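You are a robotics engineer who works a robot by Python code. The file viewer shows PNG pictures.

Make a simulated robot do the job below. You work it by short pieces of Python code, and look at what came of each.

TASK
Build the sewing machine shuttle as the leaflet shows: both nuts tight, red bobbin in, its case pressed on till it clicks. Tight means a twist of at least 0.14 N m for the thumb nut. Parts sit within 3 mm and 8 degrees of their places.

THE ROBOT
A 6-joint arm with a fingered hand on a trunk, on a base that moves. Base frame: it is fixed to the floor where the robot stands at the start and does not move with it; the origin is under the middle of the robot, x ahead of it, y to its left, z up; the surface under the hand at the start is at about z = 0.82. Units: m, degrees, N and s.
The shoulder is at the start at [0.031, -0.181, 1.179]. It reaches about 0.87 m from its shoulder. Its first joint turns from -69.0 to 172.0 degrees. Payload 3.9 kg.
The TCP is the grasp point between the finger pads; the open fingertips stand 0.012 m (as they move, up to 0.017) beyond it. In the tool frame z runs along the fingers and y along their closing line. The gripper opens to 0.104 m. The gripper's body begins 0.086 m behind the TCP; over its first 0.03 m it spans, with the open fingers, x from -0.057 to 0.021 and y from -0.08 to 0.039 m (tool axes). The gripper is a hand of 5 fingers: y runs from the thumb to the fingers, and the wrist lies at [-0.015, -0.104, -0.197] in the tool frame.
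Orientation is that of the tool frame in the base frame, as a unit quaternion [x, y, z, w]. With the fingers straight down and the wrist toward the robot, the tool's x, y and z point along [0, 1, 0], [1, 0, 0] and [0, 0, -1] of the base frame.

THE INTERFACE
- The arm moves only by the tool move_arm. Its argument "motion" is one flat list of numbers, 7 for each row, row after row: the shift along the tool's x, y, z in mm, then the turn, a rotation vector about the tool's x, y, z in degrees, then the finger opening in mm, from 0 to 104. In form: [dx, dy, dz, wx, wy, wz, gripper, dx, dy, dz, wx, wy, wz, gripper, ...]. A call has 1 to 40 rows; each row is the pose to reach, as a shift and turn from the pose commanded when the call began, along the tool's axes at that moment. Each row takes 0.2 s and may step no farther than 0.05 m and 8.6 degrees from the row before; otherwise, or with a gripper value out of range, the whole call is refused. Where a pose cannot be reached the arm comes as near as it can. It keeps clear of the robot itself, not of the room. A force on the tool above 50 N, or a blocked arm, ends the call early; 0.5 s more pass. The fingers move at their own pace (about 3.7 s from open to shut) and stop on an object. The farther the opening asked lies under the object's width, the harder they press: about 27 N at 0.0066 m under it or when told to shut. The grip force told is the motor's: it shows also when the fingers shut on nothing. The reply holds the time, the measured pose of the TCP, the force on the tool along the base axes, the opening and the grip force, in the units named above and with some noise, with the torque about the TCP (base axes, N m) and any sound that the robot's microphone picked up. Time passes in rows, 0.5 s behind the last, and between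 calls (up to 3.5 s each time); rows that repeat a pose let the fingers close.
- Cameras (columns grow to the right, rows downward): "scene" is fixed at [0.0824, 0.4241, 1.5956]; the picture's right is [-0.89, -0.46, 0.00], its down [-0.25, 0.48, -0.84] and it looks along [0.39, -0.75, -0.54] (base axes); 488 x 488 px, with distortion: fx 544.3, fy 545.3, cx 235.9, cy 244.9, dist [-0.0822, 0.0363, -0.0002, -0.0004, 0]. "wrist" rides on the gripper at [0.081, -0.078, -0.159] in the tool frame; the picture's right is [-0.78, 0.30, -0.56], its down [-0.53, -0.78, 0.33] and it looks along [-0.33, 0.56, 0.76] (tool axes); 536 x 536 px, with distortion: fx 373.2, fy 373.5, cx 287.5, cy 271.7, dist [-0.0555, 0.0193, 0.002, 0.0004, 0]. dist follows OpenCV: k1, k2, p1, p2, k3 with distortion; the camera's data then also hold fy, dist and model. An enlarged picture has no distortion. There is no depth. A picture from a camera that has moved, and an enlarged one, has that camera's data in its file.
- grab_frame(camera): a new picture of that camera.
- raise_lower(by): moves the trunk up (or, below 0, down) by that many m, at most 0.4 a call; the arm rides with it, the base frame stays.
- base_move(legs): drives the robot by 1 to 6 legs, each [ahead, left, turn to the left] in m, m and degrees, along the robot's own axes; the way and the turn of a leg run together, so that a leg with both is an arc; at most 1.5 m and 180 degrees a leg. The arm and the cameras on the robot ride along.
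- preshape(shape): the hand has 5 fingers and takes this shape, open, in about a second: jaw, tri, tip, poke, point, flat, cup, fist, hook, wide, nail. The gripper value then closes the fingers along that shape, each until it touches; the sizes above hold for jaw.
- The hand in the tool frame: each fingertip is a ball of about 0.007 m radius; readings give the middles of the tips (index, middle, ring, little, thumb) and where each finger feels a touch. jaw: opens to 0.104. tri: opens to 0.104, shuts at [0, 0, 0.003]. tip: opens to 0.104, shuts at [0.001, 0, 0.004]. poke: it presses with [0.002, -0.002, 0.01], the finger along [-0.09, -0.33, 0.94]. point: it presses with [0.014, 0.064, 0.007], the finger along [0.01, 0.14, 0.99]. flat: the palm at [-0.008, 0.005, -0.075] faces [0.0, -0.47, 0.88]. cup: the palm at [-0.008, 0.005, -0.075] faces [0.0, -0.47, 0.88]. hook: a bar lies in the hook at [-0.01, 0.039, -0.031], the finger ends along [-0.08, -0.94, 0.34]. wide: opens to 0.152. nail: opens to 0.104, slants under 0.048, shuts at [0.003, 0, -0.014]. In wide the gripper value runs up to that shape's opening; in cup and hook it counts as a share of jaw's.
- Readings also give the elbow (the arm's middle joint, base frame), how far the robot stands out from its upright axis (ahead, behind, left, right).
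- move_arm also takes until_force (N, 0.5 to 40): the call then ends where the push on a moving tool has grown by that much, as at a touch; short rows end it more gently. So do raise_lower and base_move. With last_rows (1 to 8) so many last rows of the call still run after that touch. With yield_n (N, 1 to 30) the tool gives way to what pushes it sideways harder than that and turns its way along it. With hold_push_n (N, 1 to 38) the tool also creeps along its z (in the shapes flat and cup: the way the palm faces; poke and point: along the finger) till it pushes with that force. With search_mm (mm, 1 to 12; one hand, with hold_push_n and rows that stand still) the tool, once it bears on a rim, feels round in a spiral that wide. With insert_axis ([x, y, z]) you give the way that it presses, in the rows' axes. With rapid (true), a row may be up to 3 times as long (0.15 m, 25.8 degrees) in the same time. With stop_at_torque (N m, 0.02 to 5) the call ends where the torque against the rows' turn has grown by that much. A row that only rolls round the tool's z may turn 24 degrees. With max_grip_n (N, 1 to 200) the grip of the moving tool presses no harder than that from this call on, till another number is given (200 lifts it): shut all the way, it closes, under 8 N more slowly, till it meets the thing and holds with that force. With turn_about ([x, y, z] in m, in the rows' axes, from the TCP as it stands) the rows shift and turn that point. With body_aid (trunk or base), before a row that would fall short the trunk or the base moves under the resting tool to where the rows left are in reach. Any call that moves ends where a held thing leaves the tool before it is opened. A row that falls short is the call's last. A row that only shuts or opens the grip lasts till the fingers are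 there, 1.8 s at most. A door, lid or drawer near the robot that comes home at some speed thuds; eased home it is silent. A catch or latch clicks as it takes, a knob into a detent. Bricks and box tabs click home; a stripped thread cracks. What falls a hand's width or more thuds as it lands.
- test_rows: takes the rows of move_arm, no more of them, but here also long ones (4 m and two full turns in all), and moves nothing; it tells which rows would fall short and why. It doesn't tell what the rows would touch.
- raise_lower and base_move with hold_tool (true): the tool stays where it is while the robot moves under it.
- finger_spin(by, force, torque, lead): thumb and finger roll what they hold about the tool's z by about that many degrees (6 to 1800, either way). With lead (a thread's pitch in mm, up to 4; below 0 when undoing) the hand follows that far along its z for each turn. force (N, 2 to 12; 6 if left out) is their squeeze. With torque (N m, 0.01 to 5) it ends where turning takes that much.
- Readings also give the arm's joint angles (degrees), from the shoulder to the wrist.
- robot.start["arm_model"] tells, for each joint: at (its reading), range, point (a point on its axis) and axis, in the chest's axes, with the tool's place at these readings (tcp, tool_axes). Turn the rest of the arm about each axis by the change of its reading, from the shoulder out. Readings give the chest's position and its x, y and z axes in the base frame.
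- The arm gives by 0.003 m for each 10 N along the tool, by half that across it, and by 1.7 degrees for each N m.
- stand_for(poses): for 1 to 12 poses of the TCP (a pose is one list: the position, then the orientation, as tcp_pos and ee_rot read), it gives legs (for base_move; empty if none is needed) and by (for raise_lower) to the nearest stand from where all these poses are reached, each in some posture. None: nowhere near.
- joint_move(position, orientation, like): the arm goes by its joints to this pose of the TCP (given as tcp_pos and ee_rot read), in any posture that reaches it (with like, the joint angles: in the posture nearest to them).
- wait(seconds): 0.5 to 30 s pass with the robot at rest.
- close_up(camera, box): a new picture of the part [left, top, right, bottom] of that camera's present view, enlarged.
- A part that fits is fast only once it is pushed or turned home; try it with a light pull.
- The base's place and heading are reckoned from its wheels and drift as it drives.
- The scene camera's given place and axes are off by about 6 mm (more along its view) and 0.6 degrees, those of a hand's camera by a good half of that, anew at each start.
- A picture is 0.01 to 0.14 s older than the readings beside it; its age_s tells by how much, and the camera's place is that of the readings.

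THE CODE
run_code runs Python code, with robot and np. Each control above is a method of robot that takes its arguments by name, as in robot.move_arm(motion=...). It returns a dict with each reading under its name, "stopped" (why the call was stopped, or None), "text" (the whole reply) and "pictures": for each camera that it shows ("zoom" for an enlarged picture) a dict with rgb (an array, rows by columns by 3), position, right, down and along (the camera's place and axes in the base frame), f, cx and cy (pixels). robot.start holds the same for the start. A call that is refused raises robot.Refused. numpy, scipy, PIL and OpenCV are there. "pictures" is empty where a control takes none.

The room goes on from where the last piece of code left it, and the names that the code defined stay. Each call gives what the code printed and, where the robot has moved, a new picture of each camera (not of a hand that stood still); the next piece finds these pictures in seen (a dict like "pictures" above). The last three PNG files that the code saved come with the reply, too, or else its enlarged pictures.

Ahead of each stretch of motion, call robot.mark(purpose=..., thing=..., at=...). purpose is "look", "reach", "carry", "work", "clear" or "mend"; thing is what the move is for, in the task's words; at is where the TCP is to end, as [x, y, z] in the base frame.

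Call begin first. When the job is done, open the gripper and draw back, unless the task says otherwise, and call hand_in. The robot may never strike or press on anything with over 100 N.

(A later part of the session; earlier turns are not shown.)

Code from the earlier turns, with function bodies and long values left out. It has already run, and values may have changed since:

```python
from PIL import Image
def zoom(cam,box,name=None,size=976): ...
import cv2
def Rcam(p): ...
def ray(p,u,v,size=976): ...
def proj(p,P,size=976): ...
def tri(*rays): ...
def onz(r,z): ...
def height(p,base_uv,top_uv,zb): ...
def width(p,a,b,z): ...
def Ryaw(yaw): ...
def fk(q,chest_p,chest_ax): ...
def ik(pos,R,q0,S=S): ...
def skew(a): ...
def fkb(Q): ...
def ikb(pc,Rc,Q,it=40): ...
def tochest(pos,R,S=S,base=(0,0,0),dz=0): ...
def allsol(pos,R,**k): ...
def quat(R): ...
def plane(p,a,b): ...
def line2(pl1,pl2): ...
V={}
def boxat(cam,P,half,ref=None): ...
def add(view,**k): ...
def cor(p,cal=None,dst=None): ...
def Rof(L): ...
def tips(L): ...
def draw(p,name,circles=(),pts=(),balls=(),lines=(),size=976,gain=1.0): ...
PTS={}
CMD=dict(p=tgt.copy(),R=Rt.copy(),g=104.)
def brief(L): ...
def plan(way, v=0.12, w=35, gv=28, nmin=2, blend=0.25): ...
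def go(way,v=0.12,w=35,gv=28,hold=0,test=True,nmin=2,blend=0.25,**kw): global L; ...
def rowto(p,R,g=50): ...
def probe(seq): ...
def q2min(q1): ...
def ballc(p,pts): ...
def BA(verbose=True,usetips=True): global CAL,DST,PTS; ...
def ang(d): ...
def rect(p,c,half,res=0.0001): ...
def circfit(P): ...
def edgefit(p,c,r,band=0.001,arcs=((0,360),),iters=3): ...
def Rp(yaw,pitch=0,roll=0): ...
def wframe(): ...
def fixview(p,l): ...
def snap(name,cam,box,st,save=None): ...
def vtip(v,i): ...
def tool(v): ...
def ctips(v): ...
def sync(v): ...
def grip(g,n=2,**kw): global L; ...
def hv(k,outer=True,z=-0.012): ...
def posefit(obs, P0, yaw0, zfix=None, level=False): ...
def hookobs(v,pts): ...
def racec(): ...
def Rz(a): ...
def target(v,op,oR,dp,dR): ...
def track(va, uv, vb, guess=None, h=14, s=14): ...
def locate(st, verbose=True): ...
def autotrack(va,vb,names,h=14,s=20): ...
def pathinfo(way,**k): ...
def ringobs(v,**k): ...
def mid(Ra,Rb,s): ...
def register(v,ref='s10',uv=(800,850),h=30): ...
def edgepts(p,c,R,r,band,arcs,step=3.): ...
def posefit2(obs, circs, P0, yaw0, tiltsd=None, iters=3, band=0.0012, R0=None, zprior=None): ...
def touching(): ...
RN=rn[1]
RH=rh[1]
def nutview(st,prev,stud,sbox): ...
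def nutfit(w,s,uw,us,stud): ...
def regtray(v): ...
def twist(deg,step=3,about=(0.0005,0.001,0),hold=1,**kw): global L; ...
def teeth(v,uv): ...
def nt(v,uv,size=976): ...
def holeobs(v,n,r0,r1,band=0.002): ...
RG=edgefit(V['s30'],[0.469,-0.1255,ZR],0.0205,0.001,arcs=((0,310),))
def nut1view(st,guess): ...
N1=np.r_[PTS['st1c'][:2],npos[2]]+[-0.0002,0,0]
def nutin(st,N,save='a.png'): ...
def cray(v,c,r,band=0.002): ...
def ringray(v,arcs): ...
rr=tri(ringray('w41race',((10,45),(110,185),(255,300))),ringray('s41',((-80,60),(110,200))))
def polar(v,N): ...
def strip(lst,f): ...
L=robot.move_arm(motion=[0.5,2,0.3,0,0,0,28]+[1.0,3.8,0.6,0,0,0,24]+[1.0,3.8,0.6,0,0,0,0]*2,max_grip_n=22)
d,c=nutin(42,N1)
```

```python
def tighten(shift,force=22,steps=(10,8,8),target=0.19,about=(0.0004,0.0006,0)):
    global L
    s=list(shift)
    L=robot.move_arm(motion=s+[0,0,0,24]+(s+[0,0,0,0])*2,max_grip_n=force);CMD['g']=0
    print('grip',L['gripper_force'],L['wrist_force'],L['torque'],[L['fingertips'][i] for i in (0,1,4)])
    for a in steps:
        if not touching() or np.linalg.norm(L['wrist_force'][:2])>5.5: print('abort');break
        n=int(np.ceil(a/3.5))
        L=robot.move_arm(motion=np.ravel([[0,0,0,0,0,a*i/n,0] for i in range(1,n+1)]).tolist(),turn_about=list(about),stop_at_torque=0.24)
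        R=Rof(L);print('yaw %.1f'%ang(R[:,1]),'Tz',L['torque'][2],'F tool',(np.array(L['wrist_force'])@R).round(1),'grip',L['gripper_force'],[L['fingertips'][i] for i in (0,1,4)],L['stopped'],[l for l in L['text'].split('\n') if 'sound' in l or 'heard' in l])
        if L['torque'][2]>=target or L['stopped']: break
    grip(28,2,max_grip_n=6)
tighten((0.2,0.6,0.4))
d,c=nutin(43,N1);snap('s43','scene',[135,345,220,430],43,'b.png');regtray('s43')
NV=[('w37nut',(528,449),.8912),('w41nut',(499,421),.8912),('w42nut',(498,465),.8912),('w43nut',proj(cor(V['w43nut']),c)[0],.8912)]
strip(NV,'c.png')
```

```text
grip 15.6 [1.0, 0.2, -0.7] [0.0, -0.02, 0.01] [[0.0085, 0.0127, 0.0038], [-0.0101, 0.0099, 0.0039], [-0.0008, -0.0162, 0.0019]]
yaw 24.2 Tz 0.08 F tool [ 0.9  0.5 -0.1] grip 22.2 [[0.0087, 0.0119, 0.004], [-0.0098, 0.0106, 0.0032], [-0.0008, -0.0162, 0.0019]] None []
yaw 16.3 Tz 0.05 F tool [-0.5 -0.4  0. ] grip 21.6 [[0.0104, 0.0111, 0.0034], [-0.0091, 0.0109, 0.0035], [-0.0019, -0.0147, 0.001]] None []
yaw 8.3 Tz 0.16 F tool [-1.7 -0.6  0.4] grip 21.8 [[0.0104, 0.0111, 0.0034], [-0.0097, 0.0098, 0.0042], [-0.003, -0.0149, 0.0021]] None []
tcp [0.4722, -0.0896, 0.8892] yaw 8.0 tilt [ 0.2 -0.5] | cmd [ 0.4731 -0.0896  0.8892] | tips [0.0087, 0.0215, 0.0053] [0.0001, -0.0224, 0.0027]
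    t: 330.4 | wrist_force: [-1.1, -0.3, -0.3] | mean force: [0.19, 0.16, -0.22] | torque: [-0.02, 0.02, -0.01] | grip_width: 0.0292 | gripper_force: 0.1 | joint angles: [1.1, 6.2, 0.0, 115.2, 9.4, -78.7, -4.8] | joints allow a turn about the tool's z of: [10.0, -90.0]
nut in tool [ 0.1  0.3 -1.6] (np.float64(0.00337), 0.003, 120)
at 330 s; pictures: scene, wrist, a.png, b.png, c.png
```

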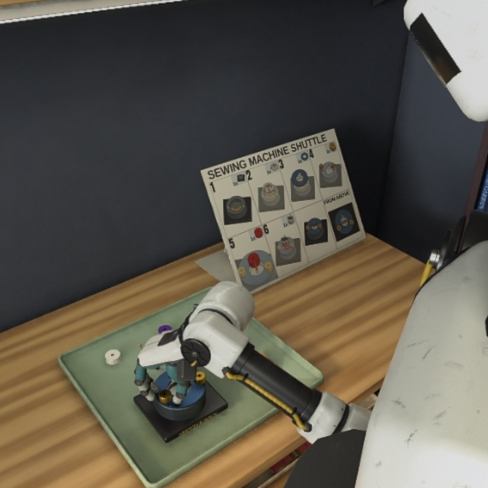

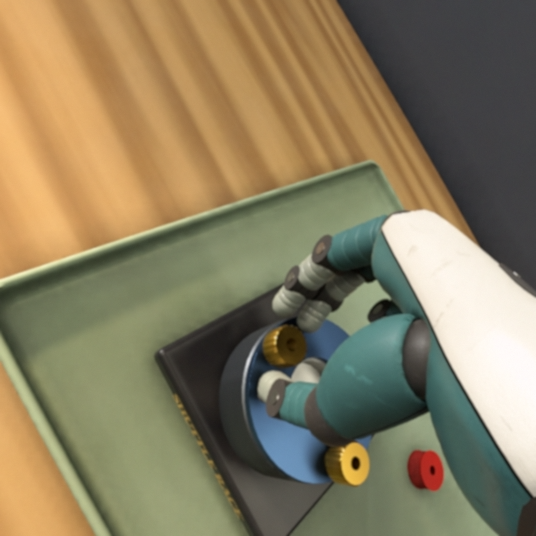

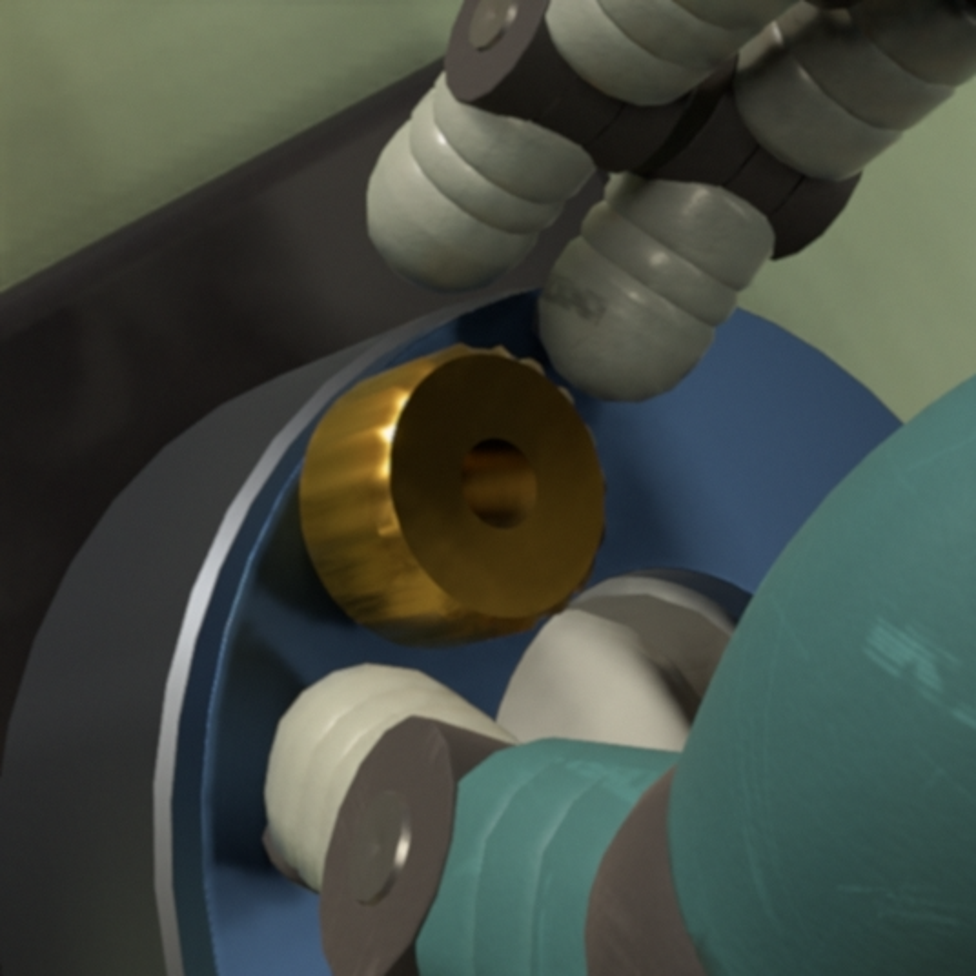

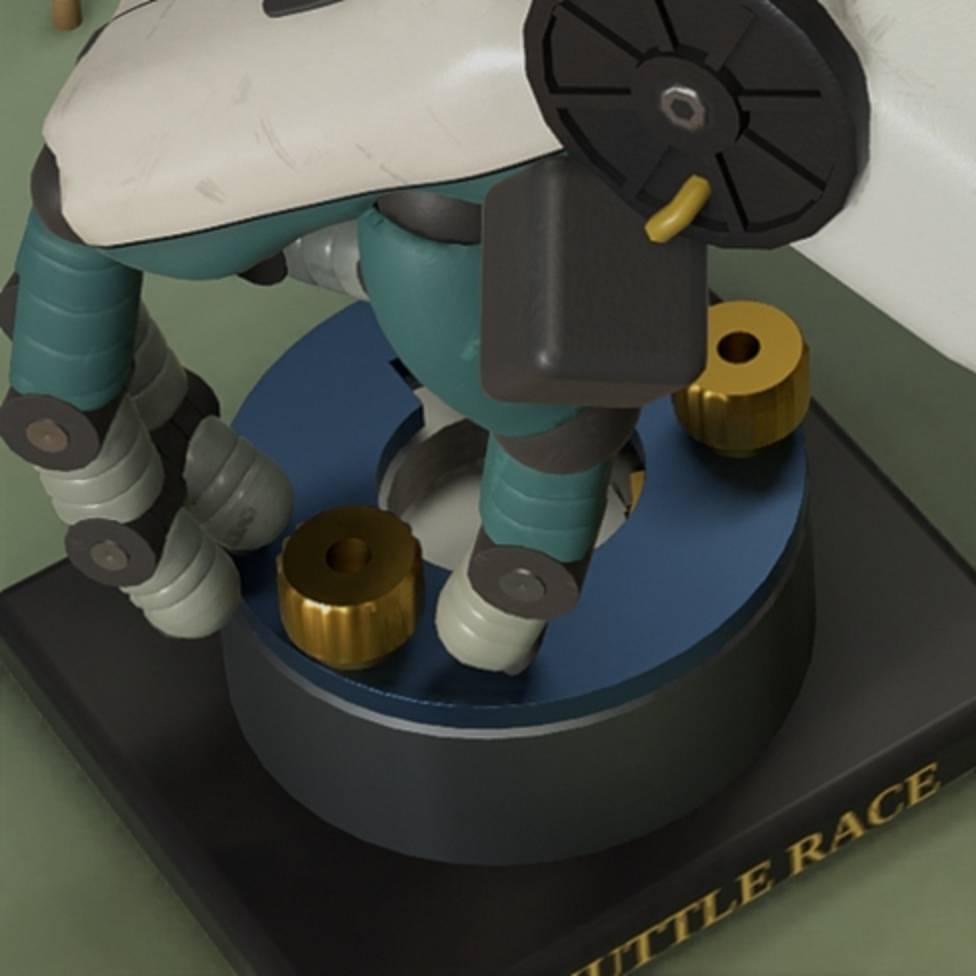

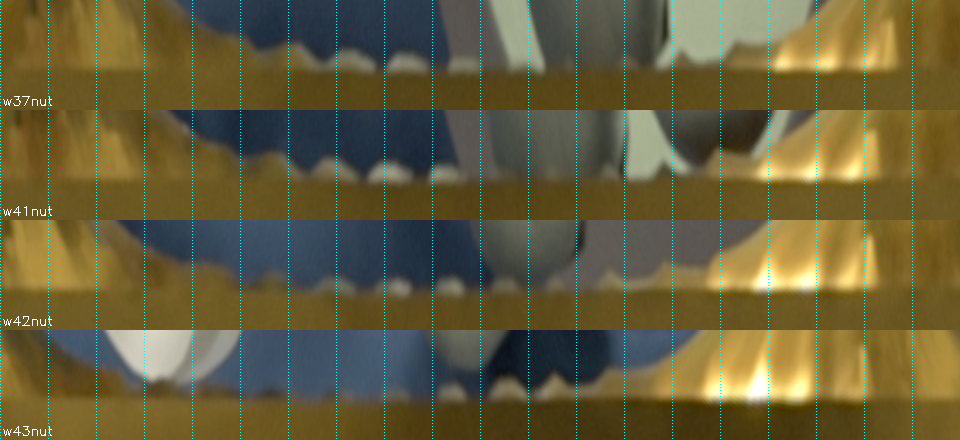

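```python
sync('w43nut');CMD['g']=28
Rg=Ryaw(48);Pg=c-Rg@np.array([0.0,0.0005,-0.0022])
go([(Pg,Rg,28)])
d,c=nutin(44,N1)
NV.append(('w44nut',proj(cor(V['w44nut']),c)[0],.8912))
sh=np.clip(d*1000-[0.2,0.6,-2.2],-2,2);sh[2]*=0.5
tighten(sh.round(1).tolist(),steps=(10,7,7,7,7),target=0.2)
d,c=nutin(45,N1);snap('s45','scene',[135,345,220,430],45,'b.png');regtray('s45')
NV.append(('w45nut',proj(cor(V['w45nut']),c)[0],.8912))
strip(NV,'c.png')
```

```text
tcp [0.4729, -0.0902, 0.889] yaw 48.2 tilt [-0.1 -0.1] | cmd [ 0.4723 -0.0896  0.889 ] | tips [0.0087, 0.0215, 0.0053] [0.0001, -0.0224, 0.0027]
    t: 332.2 | wrist_force: [0.4, 0.0, -0.4] | torque: [-0.01, 0.01, -0.03] | grip_width: 0.0292 | gripper_force: 0.0 | joint angles: [7.1, 20.4, 0.0, 109.2, 45.3, -85.7, -36.6] | joints allow a turn about the tool's z of: [50.0, -50.0]
nut in tool [ 1.   0.5 -2.4] (np.float64(0.00331), 0.05, 120)
grip 21.8 [-1.6, -2.8, 0.5] [0.0, 0.02, 0.0] [[0.0085, 0.0131, 0.0027], [-0.0098, 0.0127, 0.0025], [-0.0003, -0.0131, 0.0024]]
yaw 38.6 Tz 0.11 F tool [ 1.1 -3.1  0. ] grip 22.2 [[0.0078, 0.0132, 0.0035], [-0.0106, 0.0132, 0.0029], [-0.0017, -0.0139, 0.0018]] None []
yaw 31.4 Tz 0.14 F tool [ 0.1 -1.7  0.7] grip 22.0 [[0.0088, 0.0141, 0.0026], [-0.0106, 0.0132, 0.0029], [-0.0033, -0.0133, 0.0022]] None []
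yaw 24.7 Tz 0.14 F tool [ 2.7 -3.3 -0.2] grip 21.9 [[0.0088, 0.0141, 0.0026], [-0.0106, 0.0137, 0.0027], [0.0004, -0.0143, 0.0016]] None []
yaw 17.7 Tz 0.15 F tool [ 2.2 -3.  -0.6] grip 21.4 [[0.0081, 0.0119, 0.0036], [-0.0106, 0.0137, 0.0027], [-0.0012, -0.0141, 0.0024]] None []
yaw 10.3 Tz 0.2 F tool [ 2.5 -1.5  0.6] grip 22.0 [[0.0088, 0.0118, 0.0035], [-0.0106, 0.0137, 0.0027], [-0.0018, -0.0138, 0.0022]] None []
tcp [0.4707, -0.0897, 0.888] yaw 10.0 tilt [-0.1  0.4] | cmd [ 0.4723 -0.0896  0.889 ] | tips [0.0098, 0.0212, 0.0047] [-0.0009, -0.0221, 0.0027]
    t: 340.0 | wrist_force: [-0.3, -1.1, -0.5] | mean force: [-0.46, 0.46, -0.28] | torque: [0.03, 0.0, -0.01] | grip_width: 0.0275 | gripper_force: 0.0 | joint angles: [1.0, 7.8, 0.0, 115.4, 12.6, -79.1, -5.5] | joints allow a turn about the tool's z of: [10.0, -90.0]
nut in tool [-0.6  1.9 -2.5] (np.float64(0.00336), 0.03, 120)
at 340 s; pictures: scene, wrist, a.png, b.png, c.png
```

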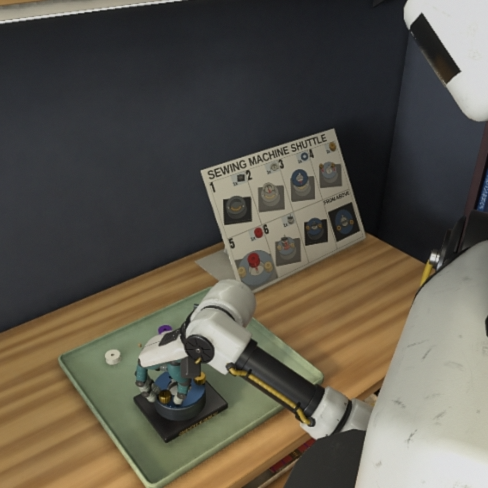

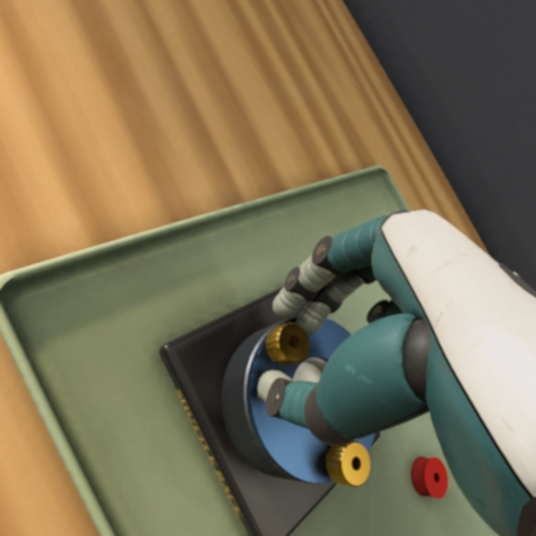

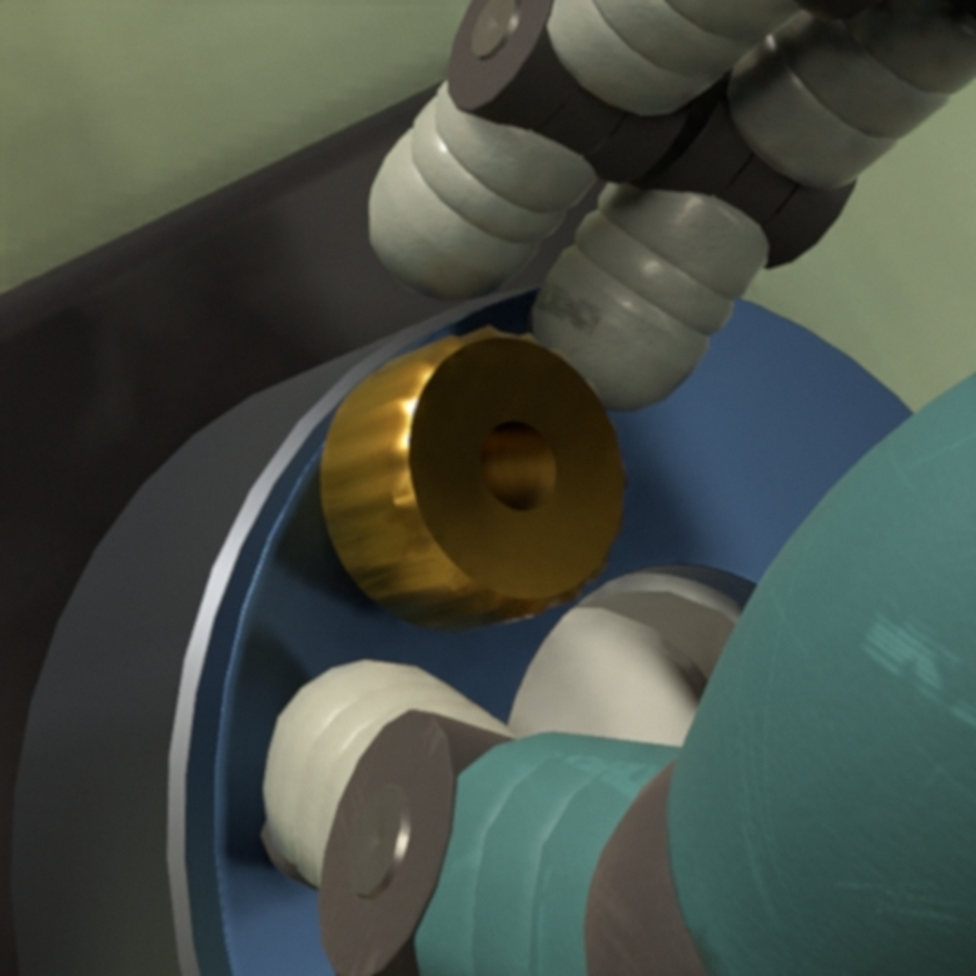

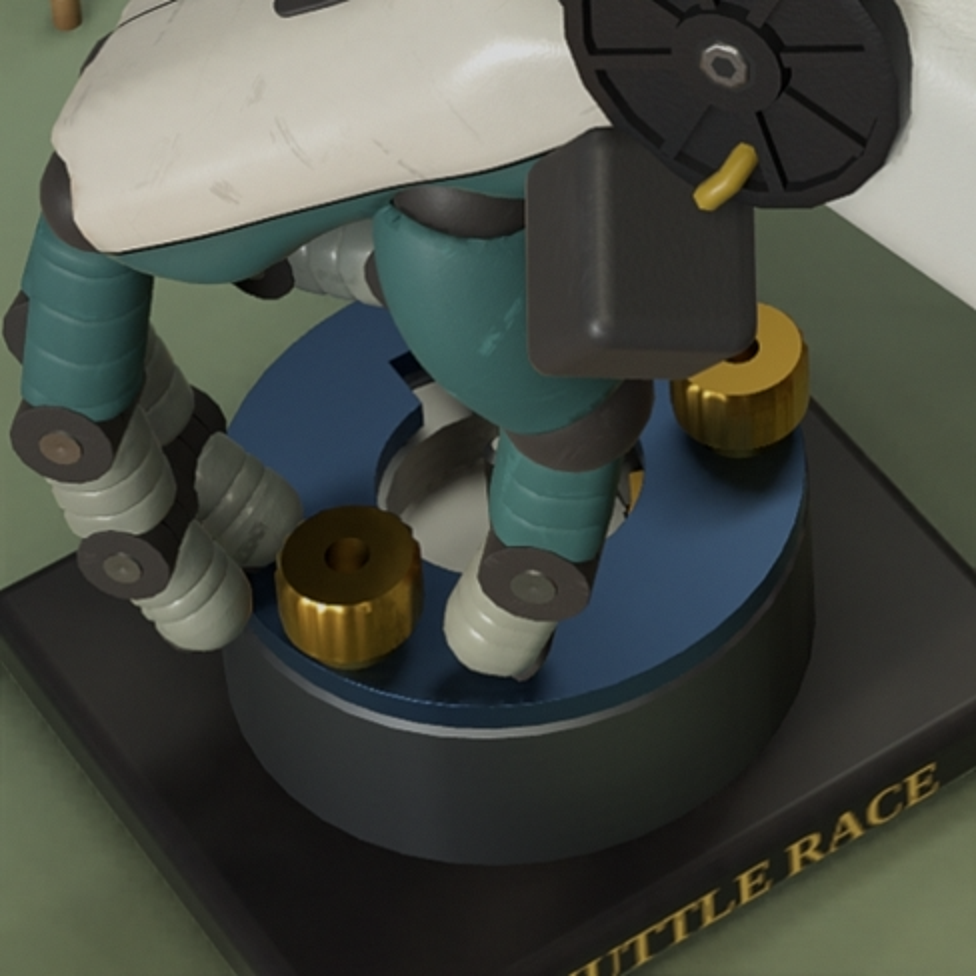

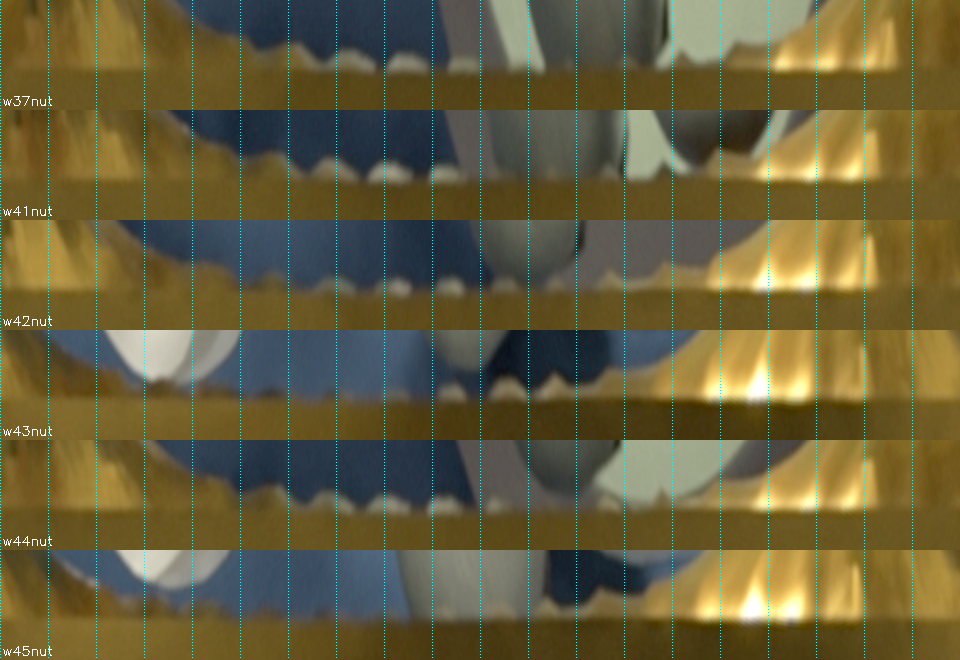

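```python
import inspect
import os
print(os.getcwd(), sorted(os.listdir('.'))[:80])
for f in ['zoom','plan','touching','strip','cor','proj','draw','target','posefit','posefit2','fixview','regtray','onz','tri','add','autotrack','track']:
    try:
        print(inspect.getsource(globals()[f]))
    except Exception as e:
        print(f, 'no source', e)
p=zoom('scene',[0,0,488,488],'a.png')
p=zoom('wrist',[0,0,536,536],'b.png')
```

```text
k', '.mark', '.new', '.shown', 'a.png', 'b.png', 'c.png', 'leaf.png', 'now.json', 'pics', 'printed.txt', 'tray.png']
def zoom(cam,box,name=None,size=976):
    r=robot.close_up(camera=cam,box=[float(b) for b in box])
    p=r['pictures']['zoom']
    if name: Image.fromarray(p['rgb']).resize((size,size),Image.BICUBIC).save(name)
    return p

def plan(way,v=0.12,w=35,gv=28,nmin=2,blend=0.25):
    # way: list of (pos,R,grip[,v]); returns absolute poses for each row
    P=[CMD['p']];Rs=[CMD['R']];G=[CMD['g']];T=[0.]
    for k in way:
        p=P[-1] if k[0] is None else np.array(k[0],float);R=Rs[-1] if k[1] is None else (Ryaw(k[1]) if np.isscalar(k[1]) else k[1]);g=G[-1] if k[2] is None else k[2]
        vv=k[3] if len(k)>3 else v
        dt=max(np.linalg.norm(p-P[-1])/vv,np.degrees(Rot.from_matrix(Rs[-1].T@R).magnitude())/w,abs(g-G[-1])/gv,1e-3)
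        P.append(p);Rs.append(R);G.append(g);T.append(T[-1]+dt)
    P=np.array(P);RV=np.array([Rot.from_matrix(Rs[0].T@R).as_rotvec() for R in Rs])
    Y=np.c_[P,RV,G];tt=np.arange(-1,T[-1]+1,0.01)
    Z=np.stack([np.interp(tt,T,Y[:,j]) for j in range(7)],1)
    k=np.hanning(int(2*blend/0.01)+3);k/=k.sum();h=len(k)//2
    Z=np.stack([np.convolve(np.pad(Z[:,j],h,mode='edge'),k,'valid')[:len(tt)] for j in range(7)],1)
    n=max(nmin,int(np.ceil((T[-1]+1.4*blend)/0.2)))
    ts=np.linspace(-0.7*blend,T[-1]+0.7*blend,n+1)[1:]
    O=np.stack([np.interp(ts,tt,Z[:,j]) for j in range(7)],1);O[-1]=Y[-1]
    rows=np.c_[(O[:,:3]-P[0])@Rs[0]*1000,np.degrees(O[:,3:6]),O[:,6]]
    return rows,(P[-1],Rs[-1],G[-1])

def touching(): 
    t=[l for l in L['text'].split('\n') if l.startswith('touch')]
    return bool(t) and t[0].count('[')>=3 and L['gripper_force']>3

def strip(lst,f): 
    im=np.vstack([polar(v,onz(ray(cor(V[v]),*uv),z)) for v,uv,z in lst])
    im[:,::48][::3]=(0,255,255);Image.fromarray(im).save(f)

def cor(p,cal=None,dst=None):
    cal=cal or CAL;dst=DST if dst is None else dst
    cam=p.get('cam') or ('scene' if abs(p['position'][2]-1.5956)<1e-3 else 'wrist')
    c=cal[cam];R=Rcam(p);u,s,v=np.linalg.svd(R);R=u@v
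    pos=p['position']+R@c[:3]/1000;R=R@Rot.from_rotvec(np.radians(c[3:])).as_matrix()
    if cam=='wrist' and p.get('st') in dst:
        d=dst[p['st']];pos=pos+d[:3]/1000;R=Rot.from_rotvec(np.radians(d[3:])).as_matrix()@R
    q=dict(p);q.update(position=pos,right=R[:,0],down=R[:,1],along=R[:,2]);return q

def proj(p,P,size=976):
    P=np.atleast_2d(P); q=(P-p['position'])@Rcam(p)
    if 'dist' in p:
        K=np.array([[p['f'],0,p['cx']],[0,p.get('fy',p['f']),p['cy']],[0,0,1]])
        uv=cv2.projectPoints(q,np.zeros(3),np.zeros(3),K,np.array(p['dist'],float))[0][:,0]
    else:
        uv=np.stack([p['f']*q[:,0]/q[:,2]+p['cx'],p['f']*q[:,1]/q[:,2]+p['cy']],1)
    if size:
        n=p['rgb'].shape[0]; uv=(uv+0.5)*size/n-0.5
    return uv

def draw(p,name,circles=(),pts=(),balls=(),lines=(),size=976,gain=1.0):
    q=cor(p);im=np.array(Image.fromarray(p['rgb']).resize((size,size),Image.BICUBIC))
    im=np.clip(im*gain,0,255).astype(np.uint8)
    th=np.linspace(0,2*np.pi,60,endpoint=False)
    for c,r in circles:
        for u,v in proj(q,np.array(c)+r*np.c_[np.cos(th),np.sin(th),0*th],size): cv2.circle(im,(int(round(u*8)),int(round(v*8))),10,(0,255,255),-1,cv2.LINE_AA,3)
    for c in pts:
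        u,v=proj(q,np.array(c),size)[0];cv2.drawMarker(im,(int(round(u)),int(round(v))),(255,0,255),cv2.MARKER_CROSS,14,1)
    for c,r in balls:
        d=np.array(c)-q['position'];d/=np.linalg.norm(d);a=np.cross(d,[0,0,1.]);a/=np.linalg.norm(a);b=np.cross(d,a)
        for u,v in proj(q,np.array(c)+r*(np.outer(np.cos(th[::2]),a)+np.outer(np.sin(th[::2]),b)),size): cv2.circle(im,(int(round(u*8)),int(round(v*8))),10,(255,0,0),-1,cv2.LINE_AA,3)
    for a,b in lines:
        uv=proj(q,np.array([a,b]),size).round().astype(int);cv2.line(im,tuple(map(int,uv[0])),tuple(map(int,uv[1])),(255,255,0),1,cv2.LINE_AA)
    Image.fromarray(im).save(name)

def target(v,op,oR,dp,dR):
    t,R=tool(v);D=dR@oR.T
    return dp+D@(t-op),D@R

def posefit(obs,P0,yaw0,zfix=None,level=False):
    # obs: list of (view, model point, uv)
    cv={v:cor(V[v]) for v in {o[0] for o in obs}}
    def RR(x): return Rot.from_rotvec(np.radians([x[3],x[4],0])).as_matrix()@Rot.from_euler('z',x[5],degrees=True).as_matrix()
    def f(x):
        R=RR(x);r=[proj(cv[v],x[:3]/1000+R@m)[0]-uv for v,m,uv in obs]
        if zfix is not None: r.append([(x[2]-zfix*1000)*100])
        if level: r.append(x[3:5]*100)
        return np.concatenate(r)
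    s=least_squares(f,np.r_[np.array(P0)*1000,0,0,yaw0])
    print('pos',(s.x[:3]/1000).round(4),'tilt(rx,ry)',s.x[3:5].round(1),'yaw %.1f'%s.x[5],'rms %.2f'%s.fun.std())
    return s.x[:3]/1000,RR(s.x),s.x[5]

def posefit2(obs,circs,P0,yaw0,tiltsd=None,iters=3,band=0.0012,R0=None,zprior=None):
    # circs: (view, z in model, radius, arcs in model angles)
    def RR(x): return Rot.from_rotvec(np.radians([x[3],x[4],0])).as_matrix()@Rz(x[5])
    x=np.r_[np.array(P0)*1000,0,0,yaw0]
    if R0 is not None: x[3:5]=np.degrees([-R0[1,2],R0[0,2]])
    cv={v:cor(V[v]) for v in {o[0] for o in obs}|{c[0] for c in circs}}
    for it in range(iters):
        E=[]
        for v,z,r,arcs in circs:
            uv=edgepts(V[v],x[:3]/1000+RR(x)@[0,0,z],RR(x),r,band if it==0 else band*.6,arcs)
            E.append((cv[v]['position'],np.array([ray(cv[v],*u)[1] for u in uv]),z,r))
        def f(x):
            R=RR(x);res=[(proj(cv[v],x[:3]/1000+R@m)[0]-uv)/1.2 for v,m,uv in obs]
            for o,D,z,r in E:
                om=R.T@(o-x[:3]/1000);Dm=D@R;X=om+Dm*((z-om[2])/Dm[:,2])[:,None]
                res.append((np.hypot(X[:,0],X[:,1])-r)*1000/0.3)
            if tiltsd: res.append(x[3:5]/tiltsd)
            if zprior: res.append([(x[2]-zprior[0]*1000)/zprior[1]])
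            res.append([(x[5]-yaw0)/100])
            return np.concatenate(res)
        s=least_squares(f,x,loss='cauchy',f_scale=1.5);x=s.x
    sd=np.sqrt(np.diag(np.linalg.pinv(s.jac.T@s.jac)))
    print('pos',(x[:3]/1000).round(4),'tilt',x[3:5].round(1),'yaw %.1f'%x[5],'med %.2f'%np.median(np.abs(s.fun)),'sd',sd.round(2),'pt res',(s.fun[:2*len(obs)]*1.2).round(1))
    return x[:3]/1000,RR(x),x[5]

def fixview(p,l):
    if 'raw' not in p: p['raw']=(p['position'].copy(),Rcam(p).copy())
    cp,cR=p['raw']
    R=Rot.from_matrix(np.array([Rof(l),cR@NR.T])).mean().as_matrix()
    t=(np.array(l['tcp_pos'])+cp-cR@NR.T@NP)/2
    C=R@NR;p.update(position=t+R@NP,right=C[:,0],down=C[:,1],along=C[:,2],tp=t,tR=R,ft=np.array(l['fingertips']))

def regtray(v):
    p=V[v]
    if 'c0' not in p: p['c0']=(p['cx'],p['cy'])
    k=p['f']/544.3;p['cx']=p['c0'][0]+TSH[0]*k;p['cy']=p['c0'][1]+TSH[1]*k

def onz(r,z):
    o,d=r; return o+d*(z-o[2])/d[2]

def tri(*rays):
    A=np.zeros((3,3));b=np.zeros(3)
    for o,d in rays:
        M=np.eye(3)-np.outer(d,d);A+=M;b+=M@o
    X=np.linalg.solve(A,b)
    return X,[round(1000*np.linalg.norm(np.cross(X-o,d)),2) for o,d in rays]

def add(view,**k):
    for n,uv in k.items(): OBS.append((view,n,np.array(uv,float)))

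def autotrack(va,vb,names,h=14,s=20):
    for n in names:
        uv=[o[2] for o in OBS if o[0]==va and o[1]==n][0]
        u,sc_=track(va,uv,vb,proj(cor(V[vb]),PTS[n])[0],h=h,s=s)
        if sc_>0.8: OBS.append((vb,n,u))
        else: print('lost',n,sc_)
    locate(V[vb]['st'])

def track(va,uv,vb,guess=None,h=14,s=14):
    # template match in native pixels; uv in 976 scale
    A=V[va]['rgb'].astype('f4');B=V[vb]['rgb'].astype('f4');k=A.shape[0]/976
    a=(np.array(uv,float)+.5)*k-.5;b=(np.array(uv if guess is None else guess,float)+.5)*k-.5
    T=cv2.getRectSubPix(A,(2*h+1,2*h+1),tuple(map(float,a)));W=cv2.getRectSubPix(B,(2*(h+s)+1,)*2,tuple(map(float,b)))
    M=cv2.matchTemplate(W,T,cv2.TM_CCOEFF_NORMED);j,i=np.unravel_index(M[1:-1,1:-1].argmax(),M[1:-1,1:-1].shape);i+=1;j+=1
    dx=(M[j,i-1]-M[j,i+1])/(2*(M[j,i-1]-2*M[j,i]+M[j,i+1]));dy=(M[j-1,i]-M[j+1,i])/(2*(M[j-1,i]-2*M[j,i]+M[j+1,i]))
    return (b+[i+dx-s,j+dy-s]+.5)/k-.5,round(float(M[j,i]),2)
at 340 s; pictures: a.png, b.png
```

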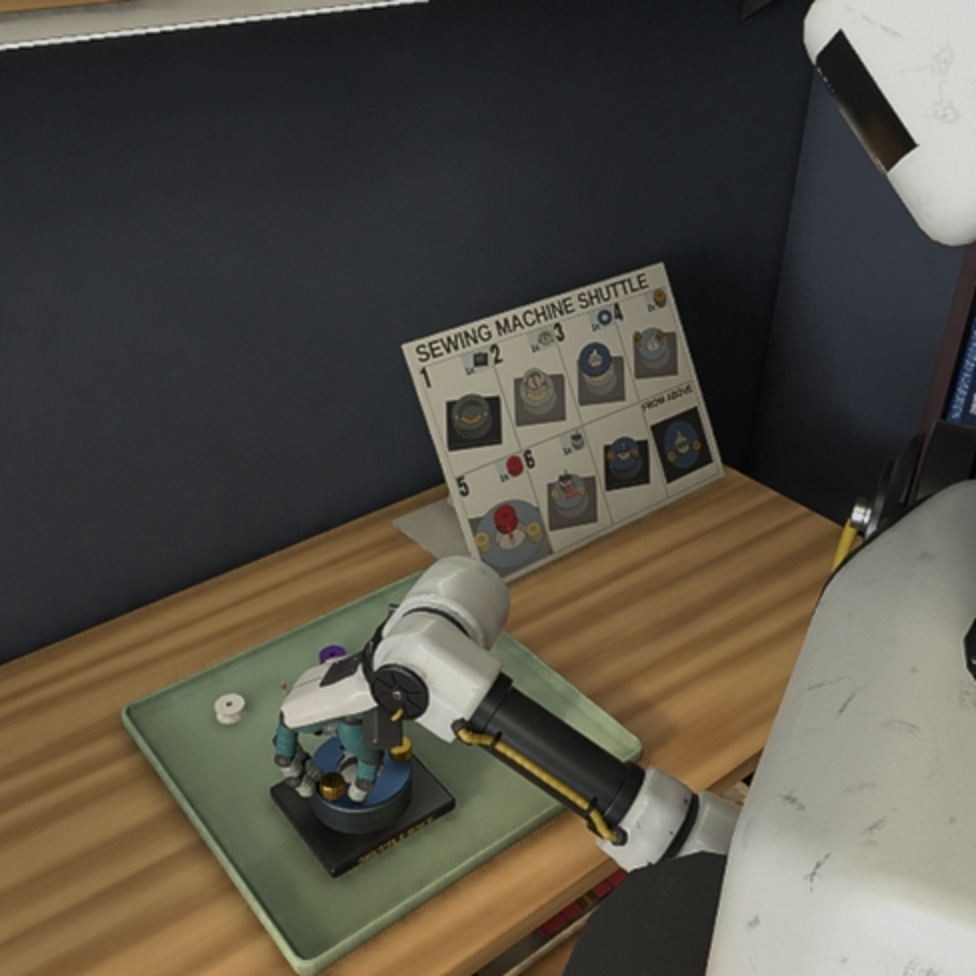

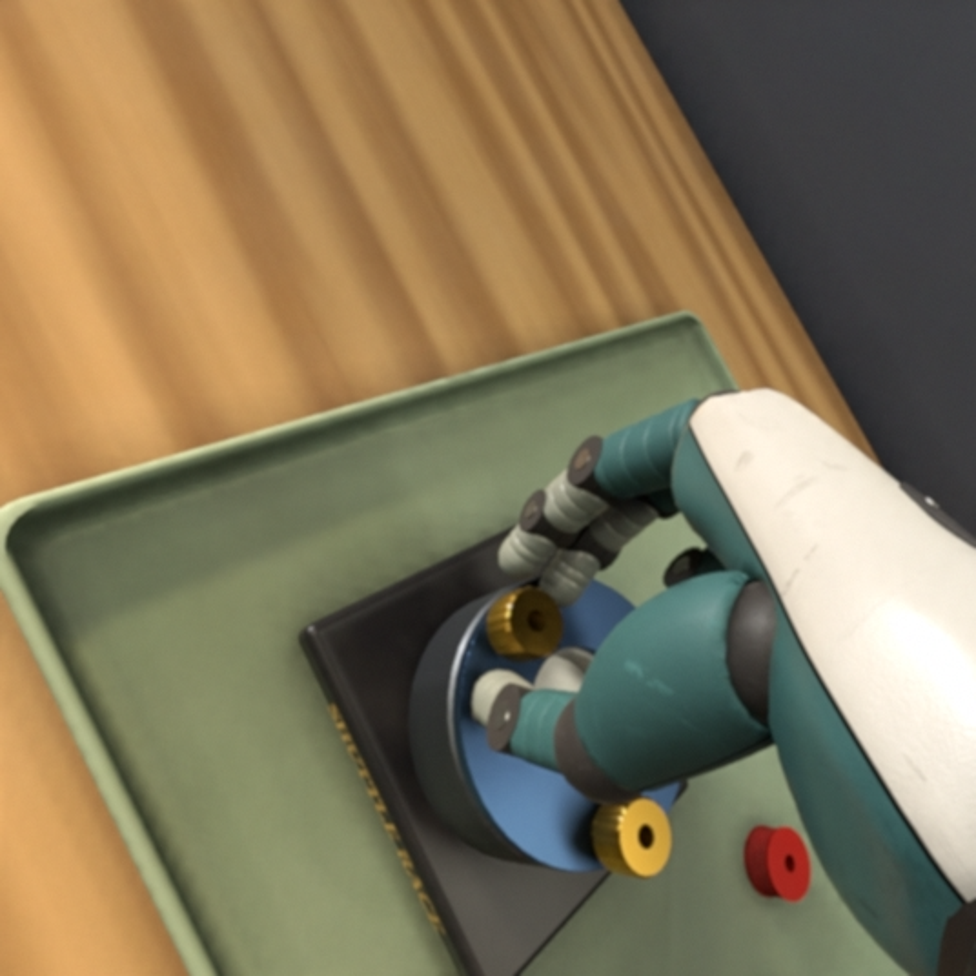

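```python
print(N1, PTS['n2c'], tool('w45nut')[0])
sync('w45nut');CMD['g']=28
d,c=nutin(45,N1,None)
print(c)
R=Ryaw(45)
p=c-R@np.array([0,0.0005,-0.0022])
robot.mark(purpose='work',thing='first thumb nut',at=p.round(4).tolist())
go([(p,R,27)],w=40)
d,c=nutin(46,N1)
snap('s46','scene',[135,345,220,430],46,'b.png')
```

```text
[ 0.4725 -0.089   0.8912] [ 0.4431 -0.1517  0.8904] [ 0.4707 -0.0891  0.8887]
nut in tool [-0.6  1.9 -2.5] (np.float64(0.00336), 0.037, 120)
[ 0.4727 -0.0893  0.8912]
tcp [0.4732, -0.0892, 0.8879] yaw 45.2 tilt [-0.2 -0.5] | cmd [ 0.4723 -0.0897  0.889 ] | tips [0.0098, 0.0212, 0.0047] [-0.0009, -0.0221, 0.0027]
    t: 341.7 | wrist_force: [-0.4, 0.8, 0.6] | torque: [0.02, 0.02, 0.02] | grip_width: 0.0275 | gripper_force: 0.0 | joint angles: [6.2, 19.6, 0.0, 110.4, 42.6, -84.8, -34.0] | joints allow a turn about the tool's z of: [50.0, -50.0]
nut in tool [ 0.6  0.3 -2.9] (np.float64(0.00333), 0.004, 120)
at 342 s; pictures: scene, wrist, a.png, b.png
```

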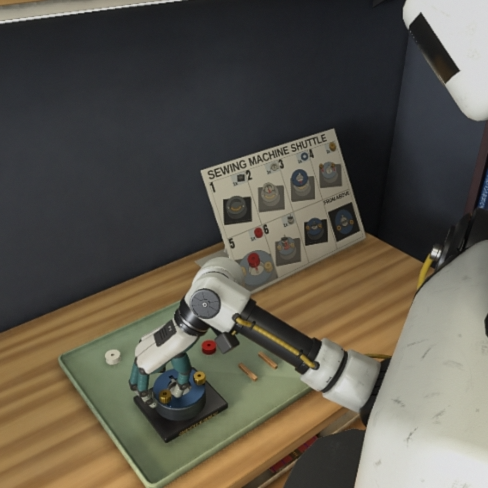

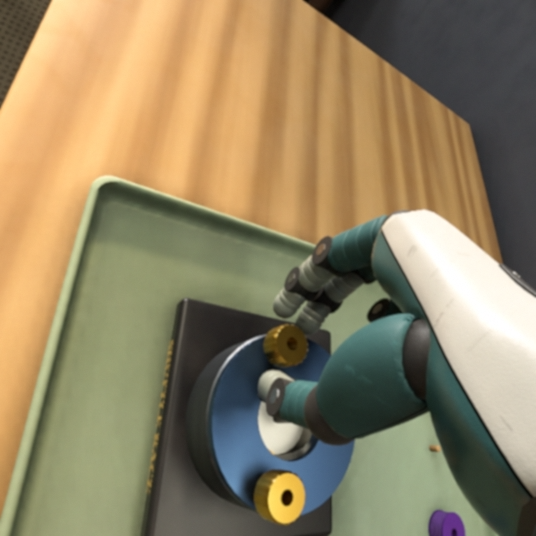

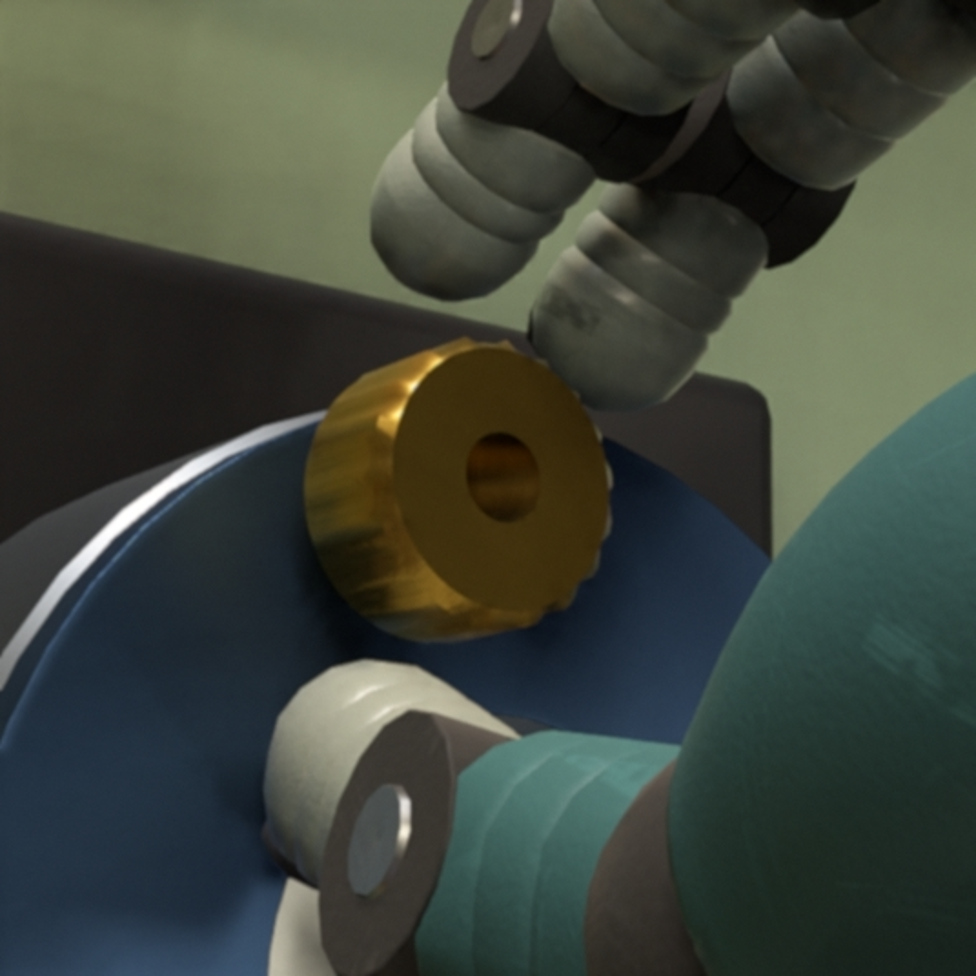

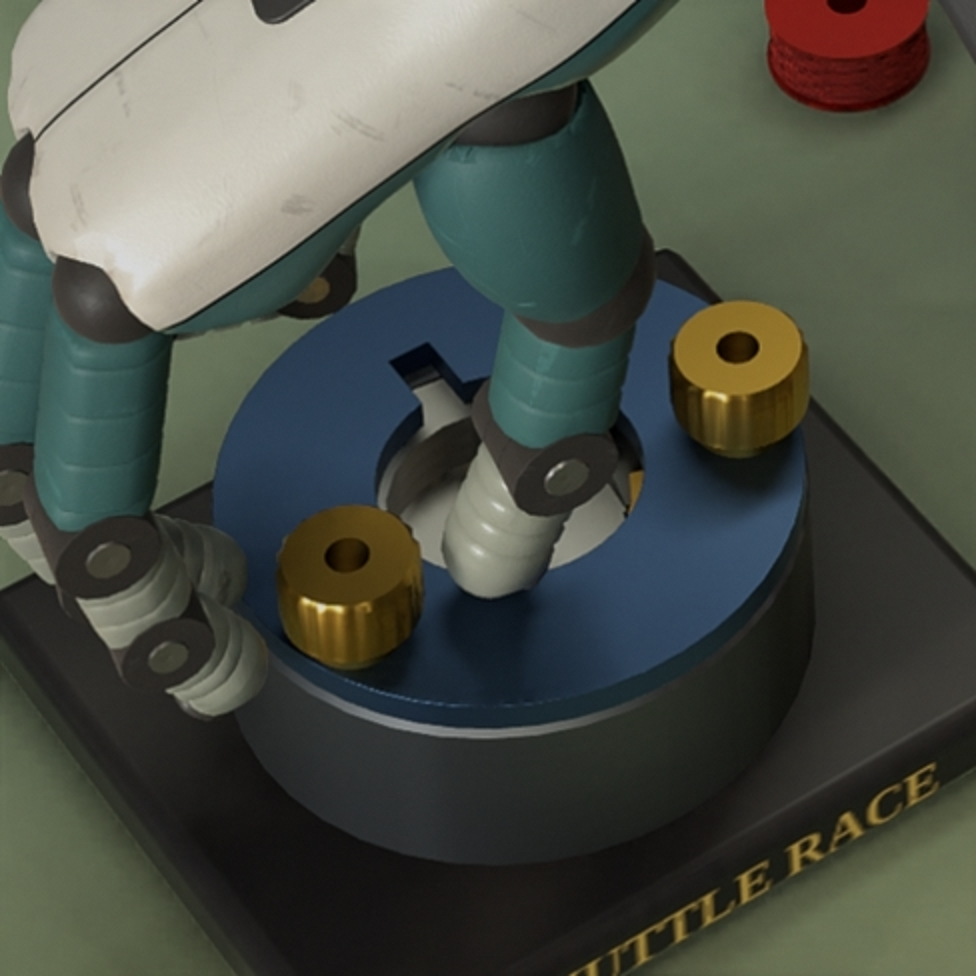

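```python
def sbox(P,h=41):
    q=dict(robot.start['pictures']['scene']);q['position']=np.array(q['position'])
    u,v=proj(cor(q),np.array(P),None)[0];return [u-h,v-h,u+h,v+h]
def tighten2(shift,N,force=22,steps=(10,7,7,7,7),target=0.19,about=(0.0004,0.0006,0)):
    global L,FR
    s=list(shift);FR=[];T=[]
    L=robot.move_arm(motion=s+[0,0,0,24]+(s+[0,0,0,0])*2,max_grip_n=force);CMD['g']=0
    print('grip',L['gripper_force'],L['wrist_force'],L['torque'],[L['fingertips'][i] for i in (0,1,4)])
    FR.append((zoom('scene',[135,345,220,430]),zoom('wrist',[235,298,335,398]),L))
    for a in steps:
        if not touching() or np.linalg.norm(L['wrist_force'][:2])>5.5: print('abort');break
        n=int(np.ceil(a/3.5))
        L=robot.move_arm(motion=np.ravel([[0,0,0,0,0,a*i/n,0] for i in range(1,n+1)]).tolist(),turn_about=list(about),stop_at_torque=0.24)
        R=Rof(L);print('yaw %.1f'%ang(R[:,1]),'Tz',L['torque'][2],'F tool',(np.array(L['wrist_force'])@R).round(1),'grip',L['gripper_force'],[L['fingertips'][i] for i in (0,1,4)],L['stopped'],[l for l in L['text'].split('\n') if 'sound' in l or 'heard' in l])
        FR.append((zoom('scene',[135,345,220,430]),zoom('wrist',[235,298,335,398]),L));T.append(L['torque'][2])
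        if (len(T)>1 and np.mean(T[-2:])>=target) or T[-1]>=target+0.05 or L['stopped']: break
    grip(28,2,max_grip_n=6)
    FR.append((zoom('scene',[135,345,220,430]),zoom('wrist',[235,298,335,398]),L))
def montage(N,f='a.png'):
    ims=[]
    for s_,w_,l in FR:
        u,v=proj(cor(s_),np.array(N)-[0,0,0.006],None)[0]
        ims.append(cv2.resize(cv2.getRectSubPix(s_['rgb'],(110,110),(float(u),float(v))),(330,330),interpolation=cv2.INTER_CUBIC))
    while len(ims)%3: ims.append(0*ims[0])
    Image.fromarray(np.vstack([np.hstack(ims[i:i+3]) for i in range(0,len(ims),3)])).save(f)
tighten2([0.3,-0.1,-0.5],N1,force=22,steps=(11,7,7,6,6),target=0.185)
montage(N1)
```

```text
grip 16.7 [2.1, -1.0, -1.6] [0.0, 0.0, 0.0] [[0.0091, 0.0134, 0.004], [-0.009, 0.0109, 0.0046], [0.0001, -0.0148, 0.0021]]
yaw 34.3 Tz 0.04 F tool [-1.1 -1.4 -1. ] grip 21.8 [[0.0098, 0.0122, 0.0032], [-0.0082, 0.0109, 0.0026], [-0.0014, -0.0158, 0.0024]] None []
yaw 27.2 Tz 0.09 F tool [-2.9  1.  -0.1] grip 21.6 [[0.0098, 0.0122, 0.0032], [-0.0066, 0.0116, 0.0029], [-0.0022, -0.0153, 0.0012]] None []
yaw 20.5 Tz 0.15 F tool [-2.4 -0.4 -0.6] grip 22.4 [[0.0098, 0.0122, 0.0032], [-0.0069, 0.0108, 0.0021], [-0.0022, -0.0153, 0.0012]] None []
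yaw 14.9 Tz 0.15 F tool [-2.1 -0.6 -0.8] grip 22.3 [[0.0098, 0.0122, 0.0032], [-0.0066, 0.0117, 0.003], [0.0011, -0.0152, 0.0021]] None []
yaw 8.4 Tz 0.17 F tool [-0.4 -1.  -0.8] grip 21.5 [[0.0095, 0.0123, 0.0037], [-0.011, 0.0093, 0.0022], [0.0011, -0.0152, 0.0021]] None []
tcp [0.4707, -0.0896, 0.8892] yaw 8.1 tilt [-0.2 -0.2] | cmd [ 0.4723 -0.0897  0.889 ] | tips [0.0087, 0.0219, 0.0045] [0.0005, -0.0219, 0.0029]
    t: 349.4 | wrist_force: [0.0, -1.1, -0.7] | mean force: [-0.2, -0.39, 0.0] | torque: [0.0, 0.02, -0.02] | grip_width: 0.0285 | gripper_force: 0.1 | joint angles: [1.2, 6.4, 0.0, 115.2, 9.8, -79.1, -4.7] | joints allow a turn about the tool's z of: [10.0, -90.0]
at 349 s; pictures: scene, wrist, a.png
```

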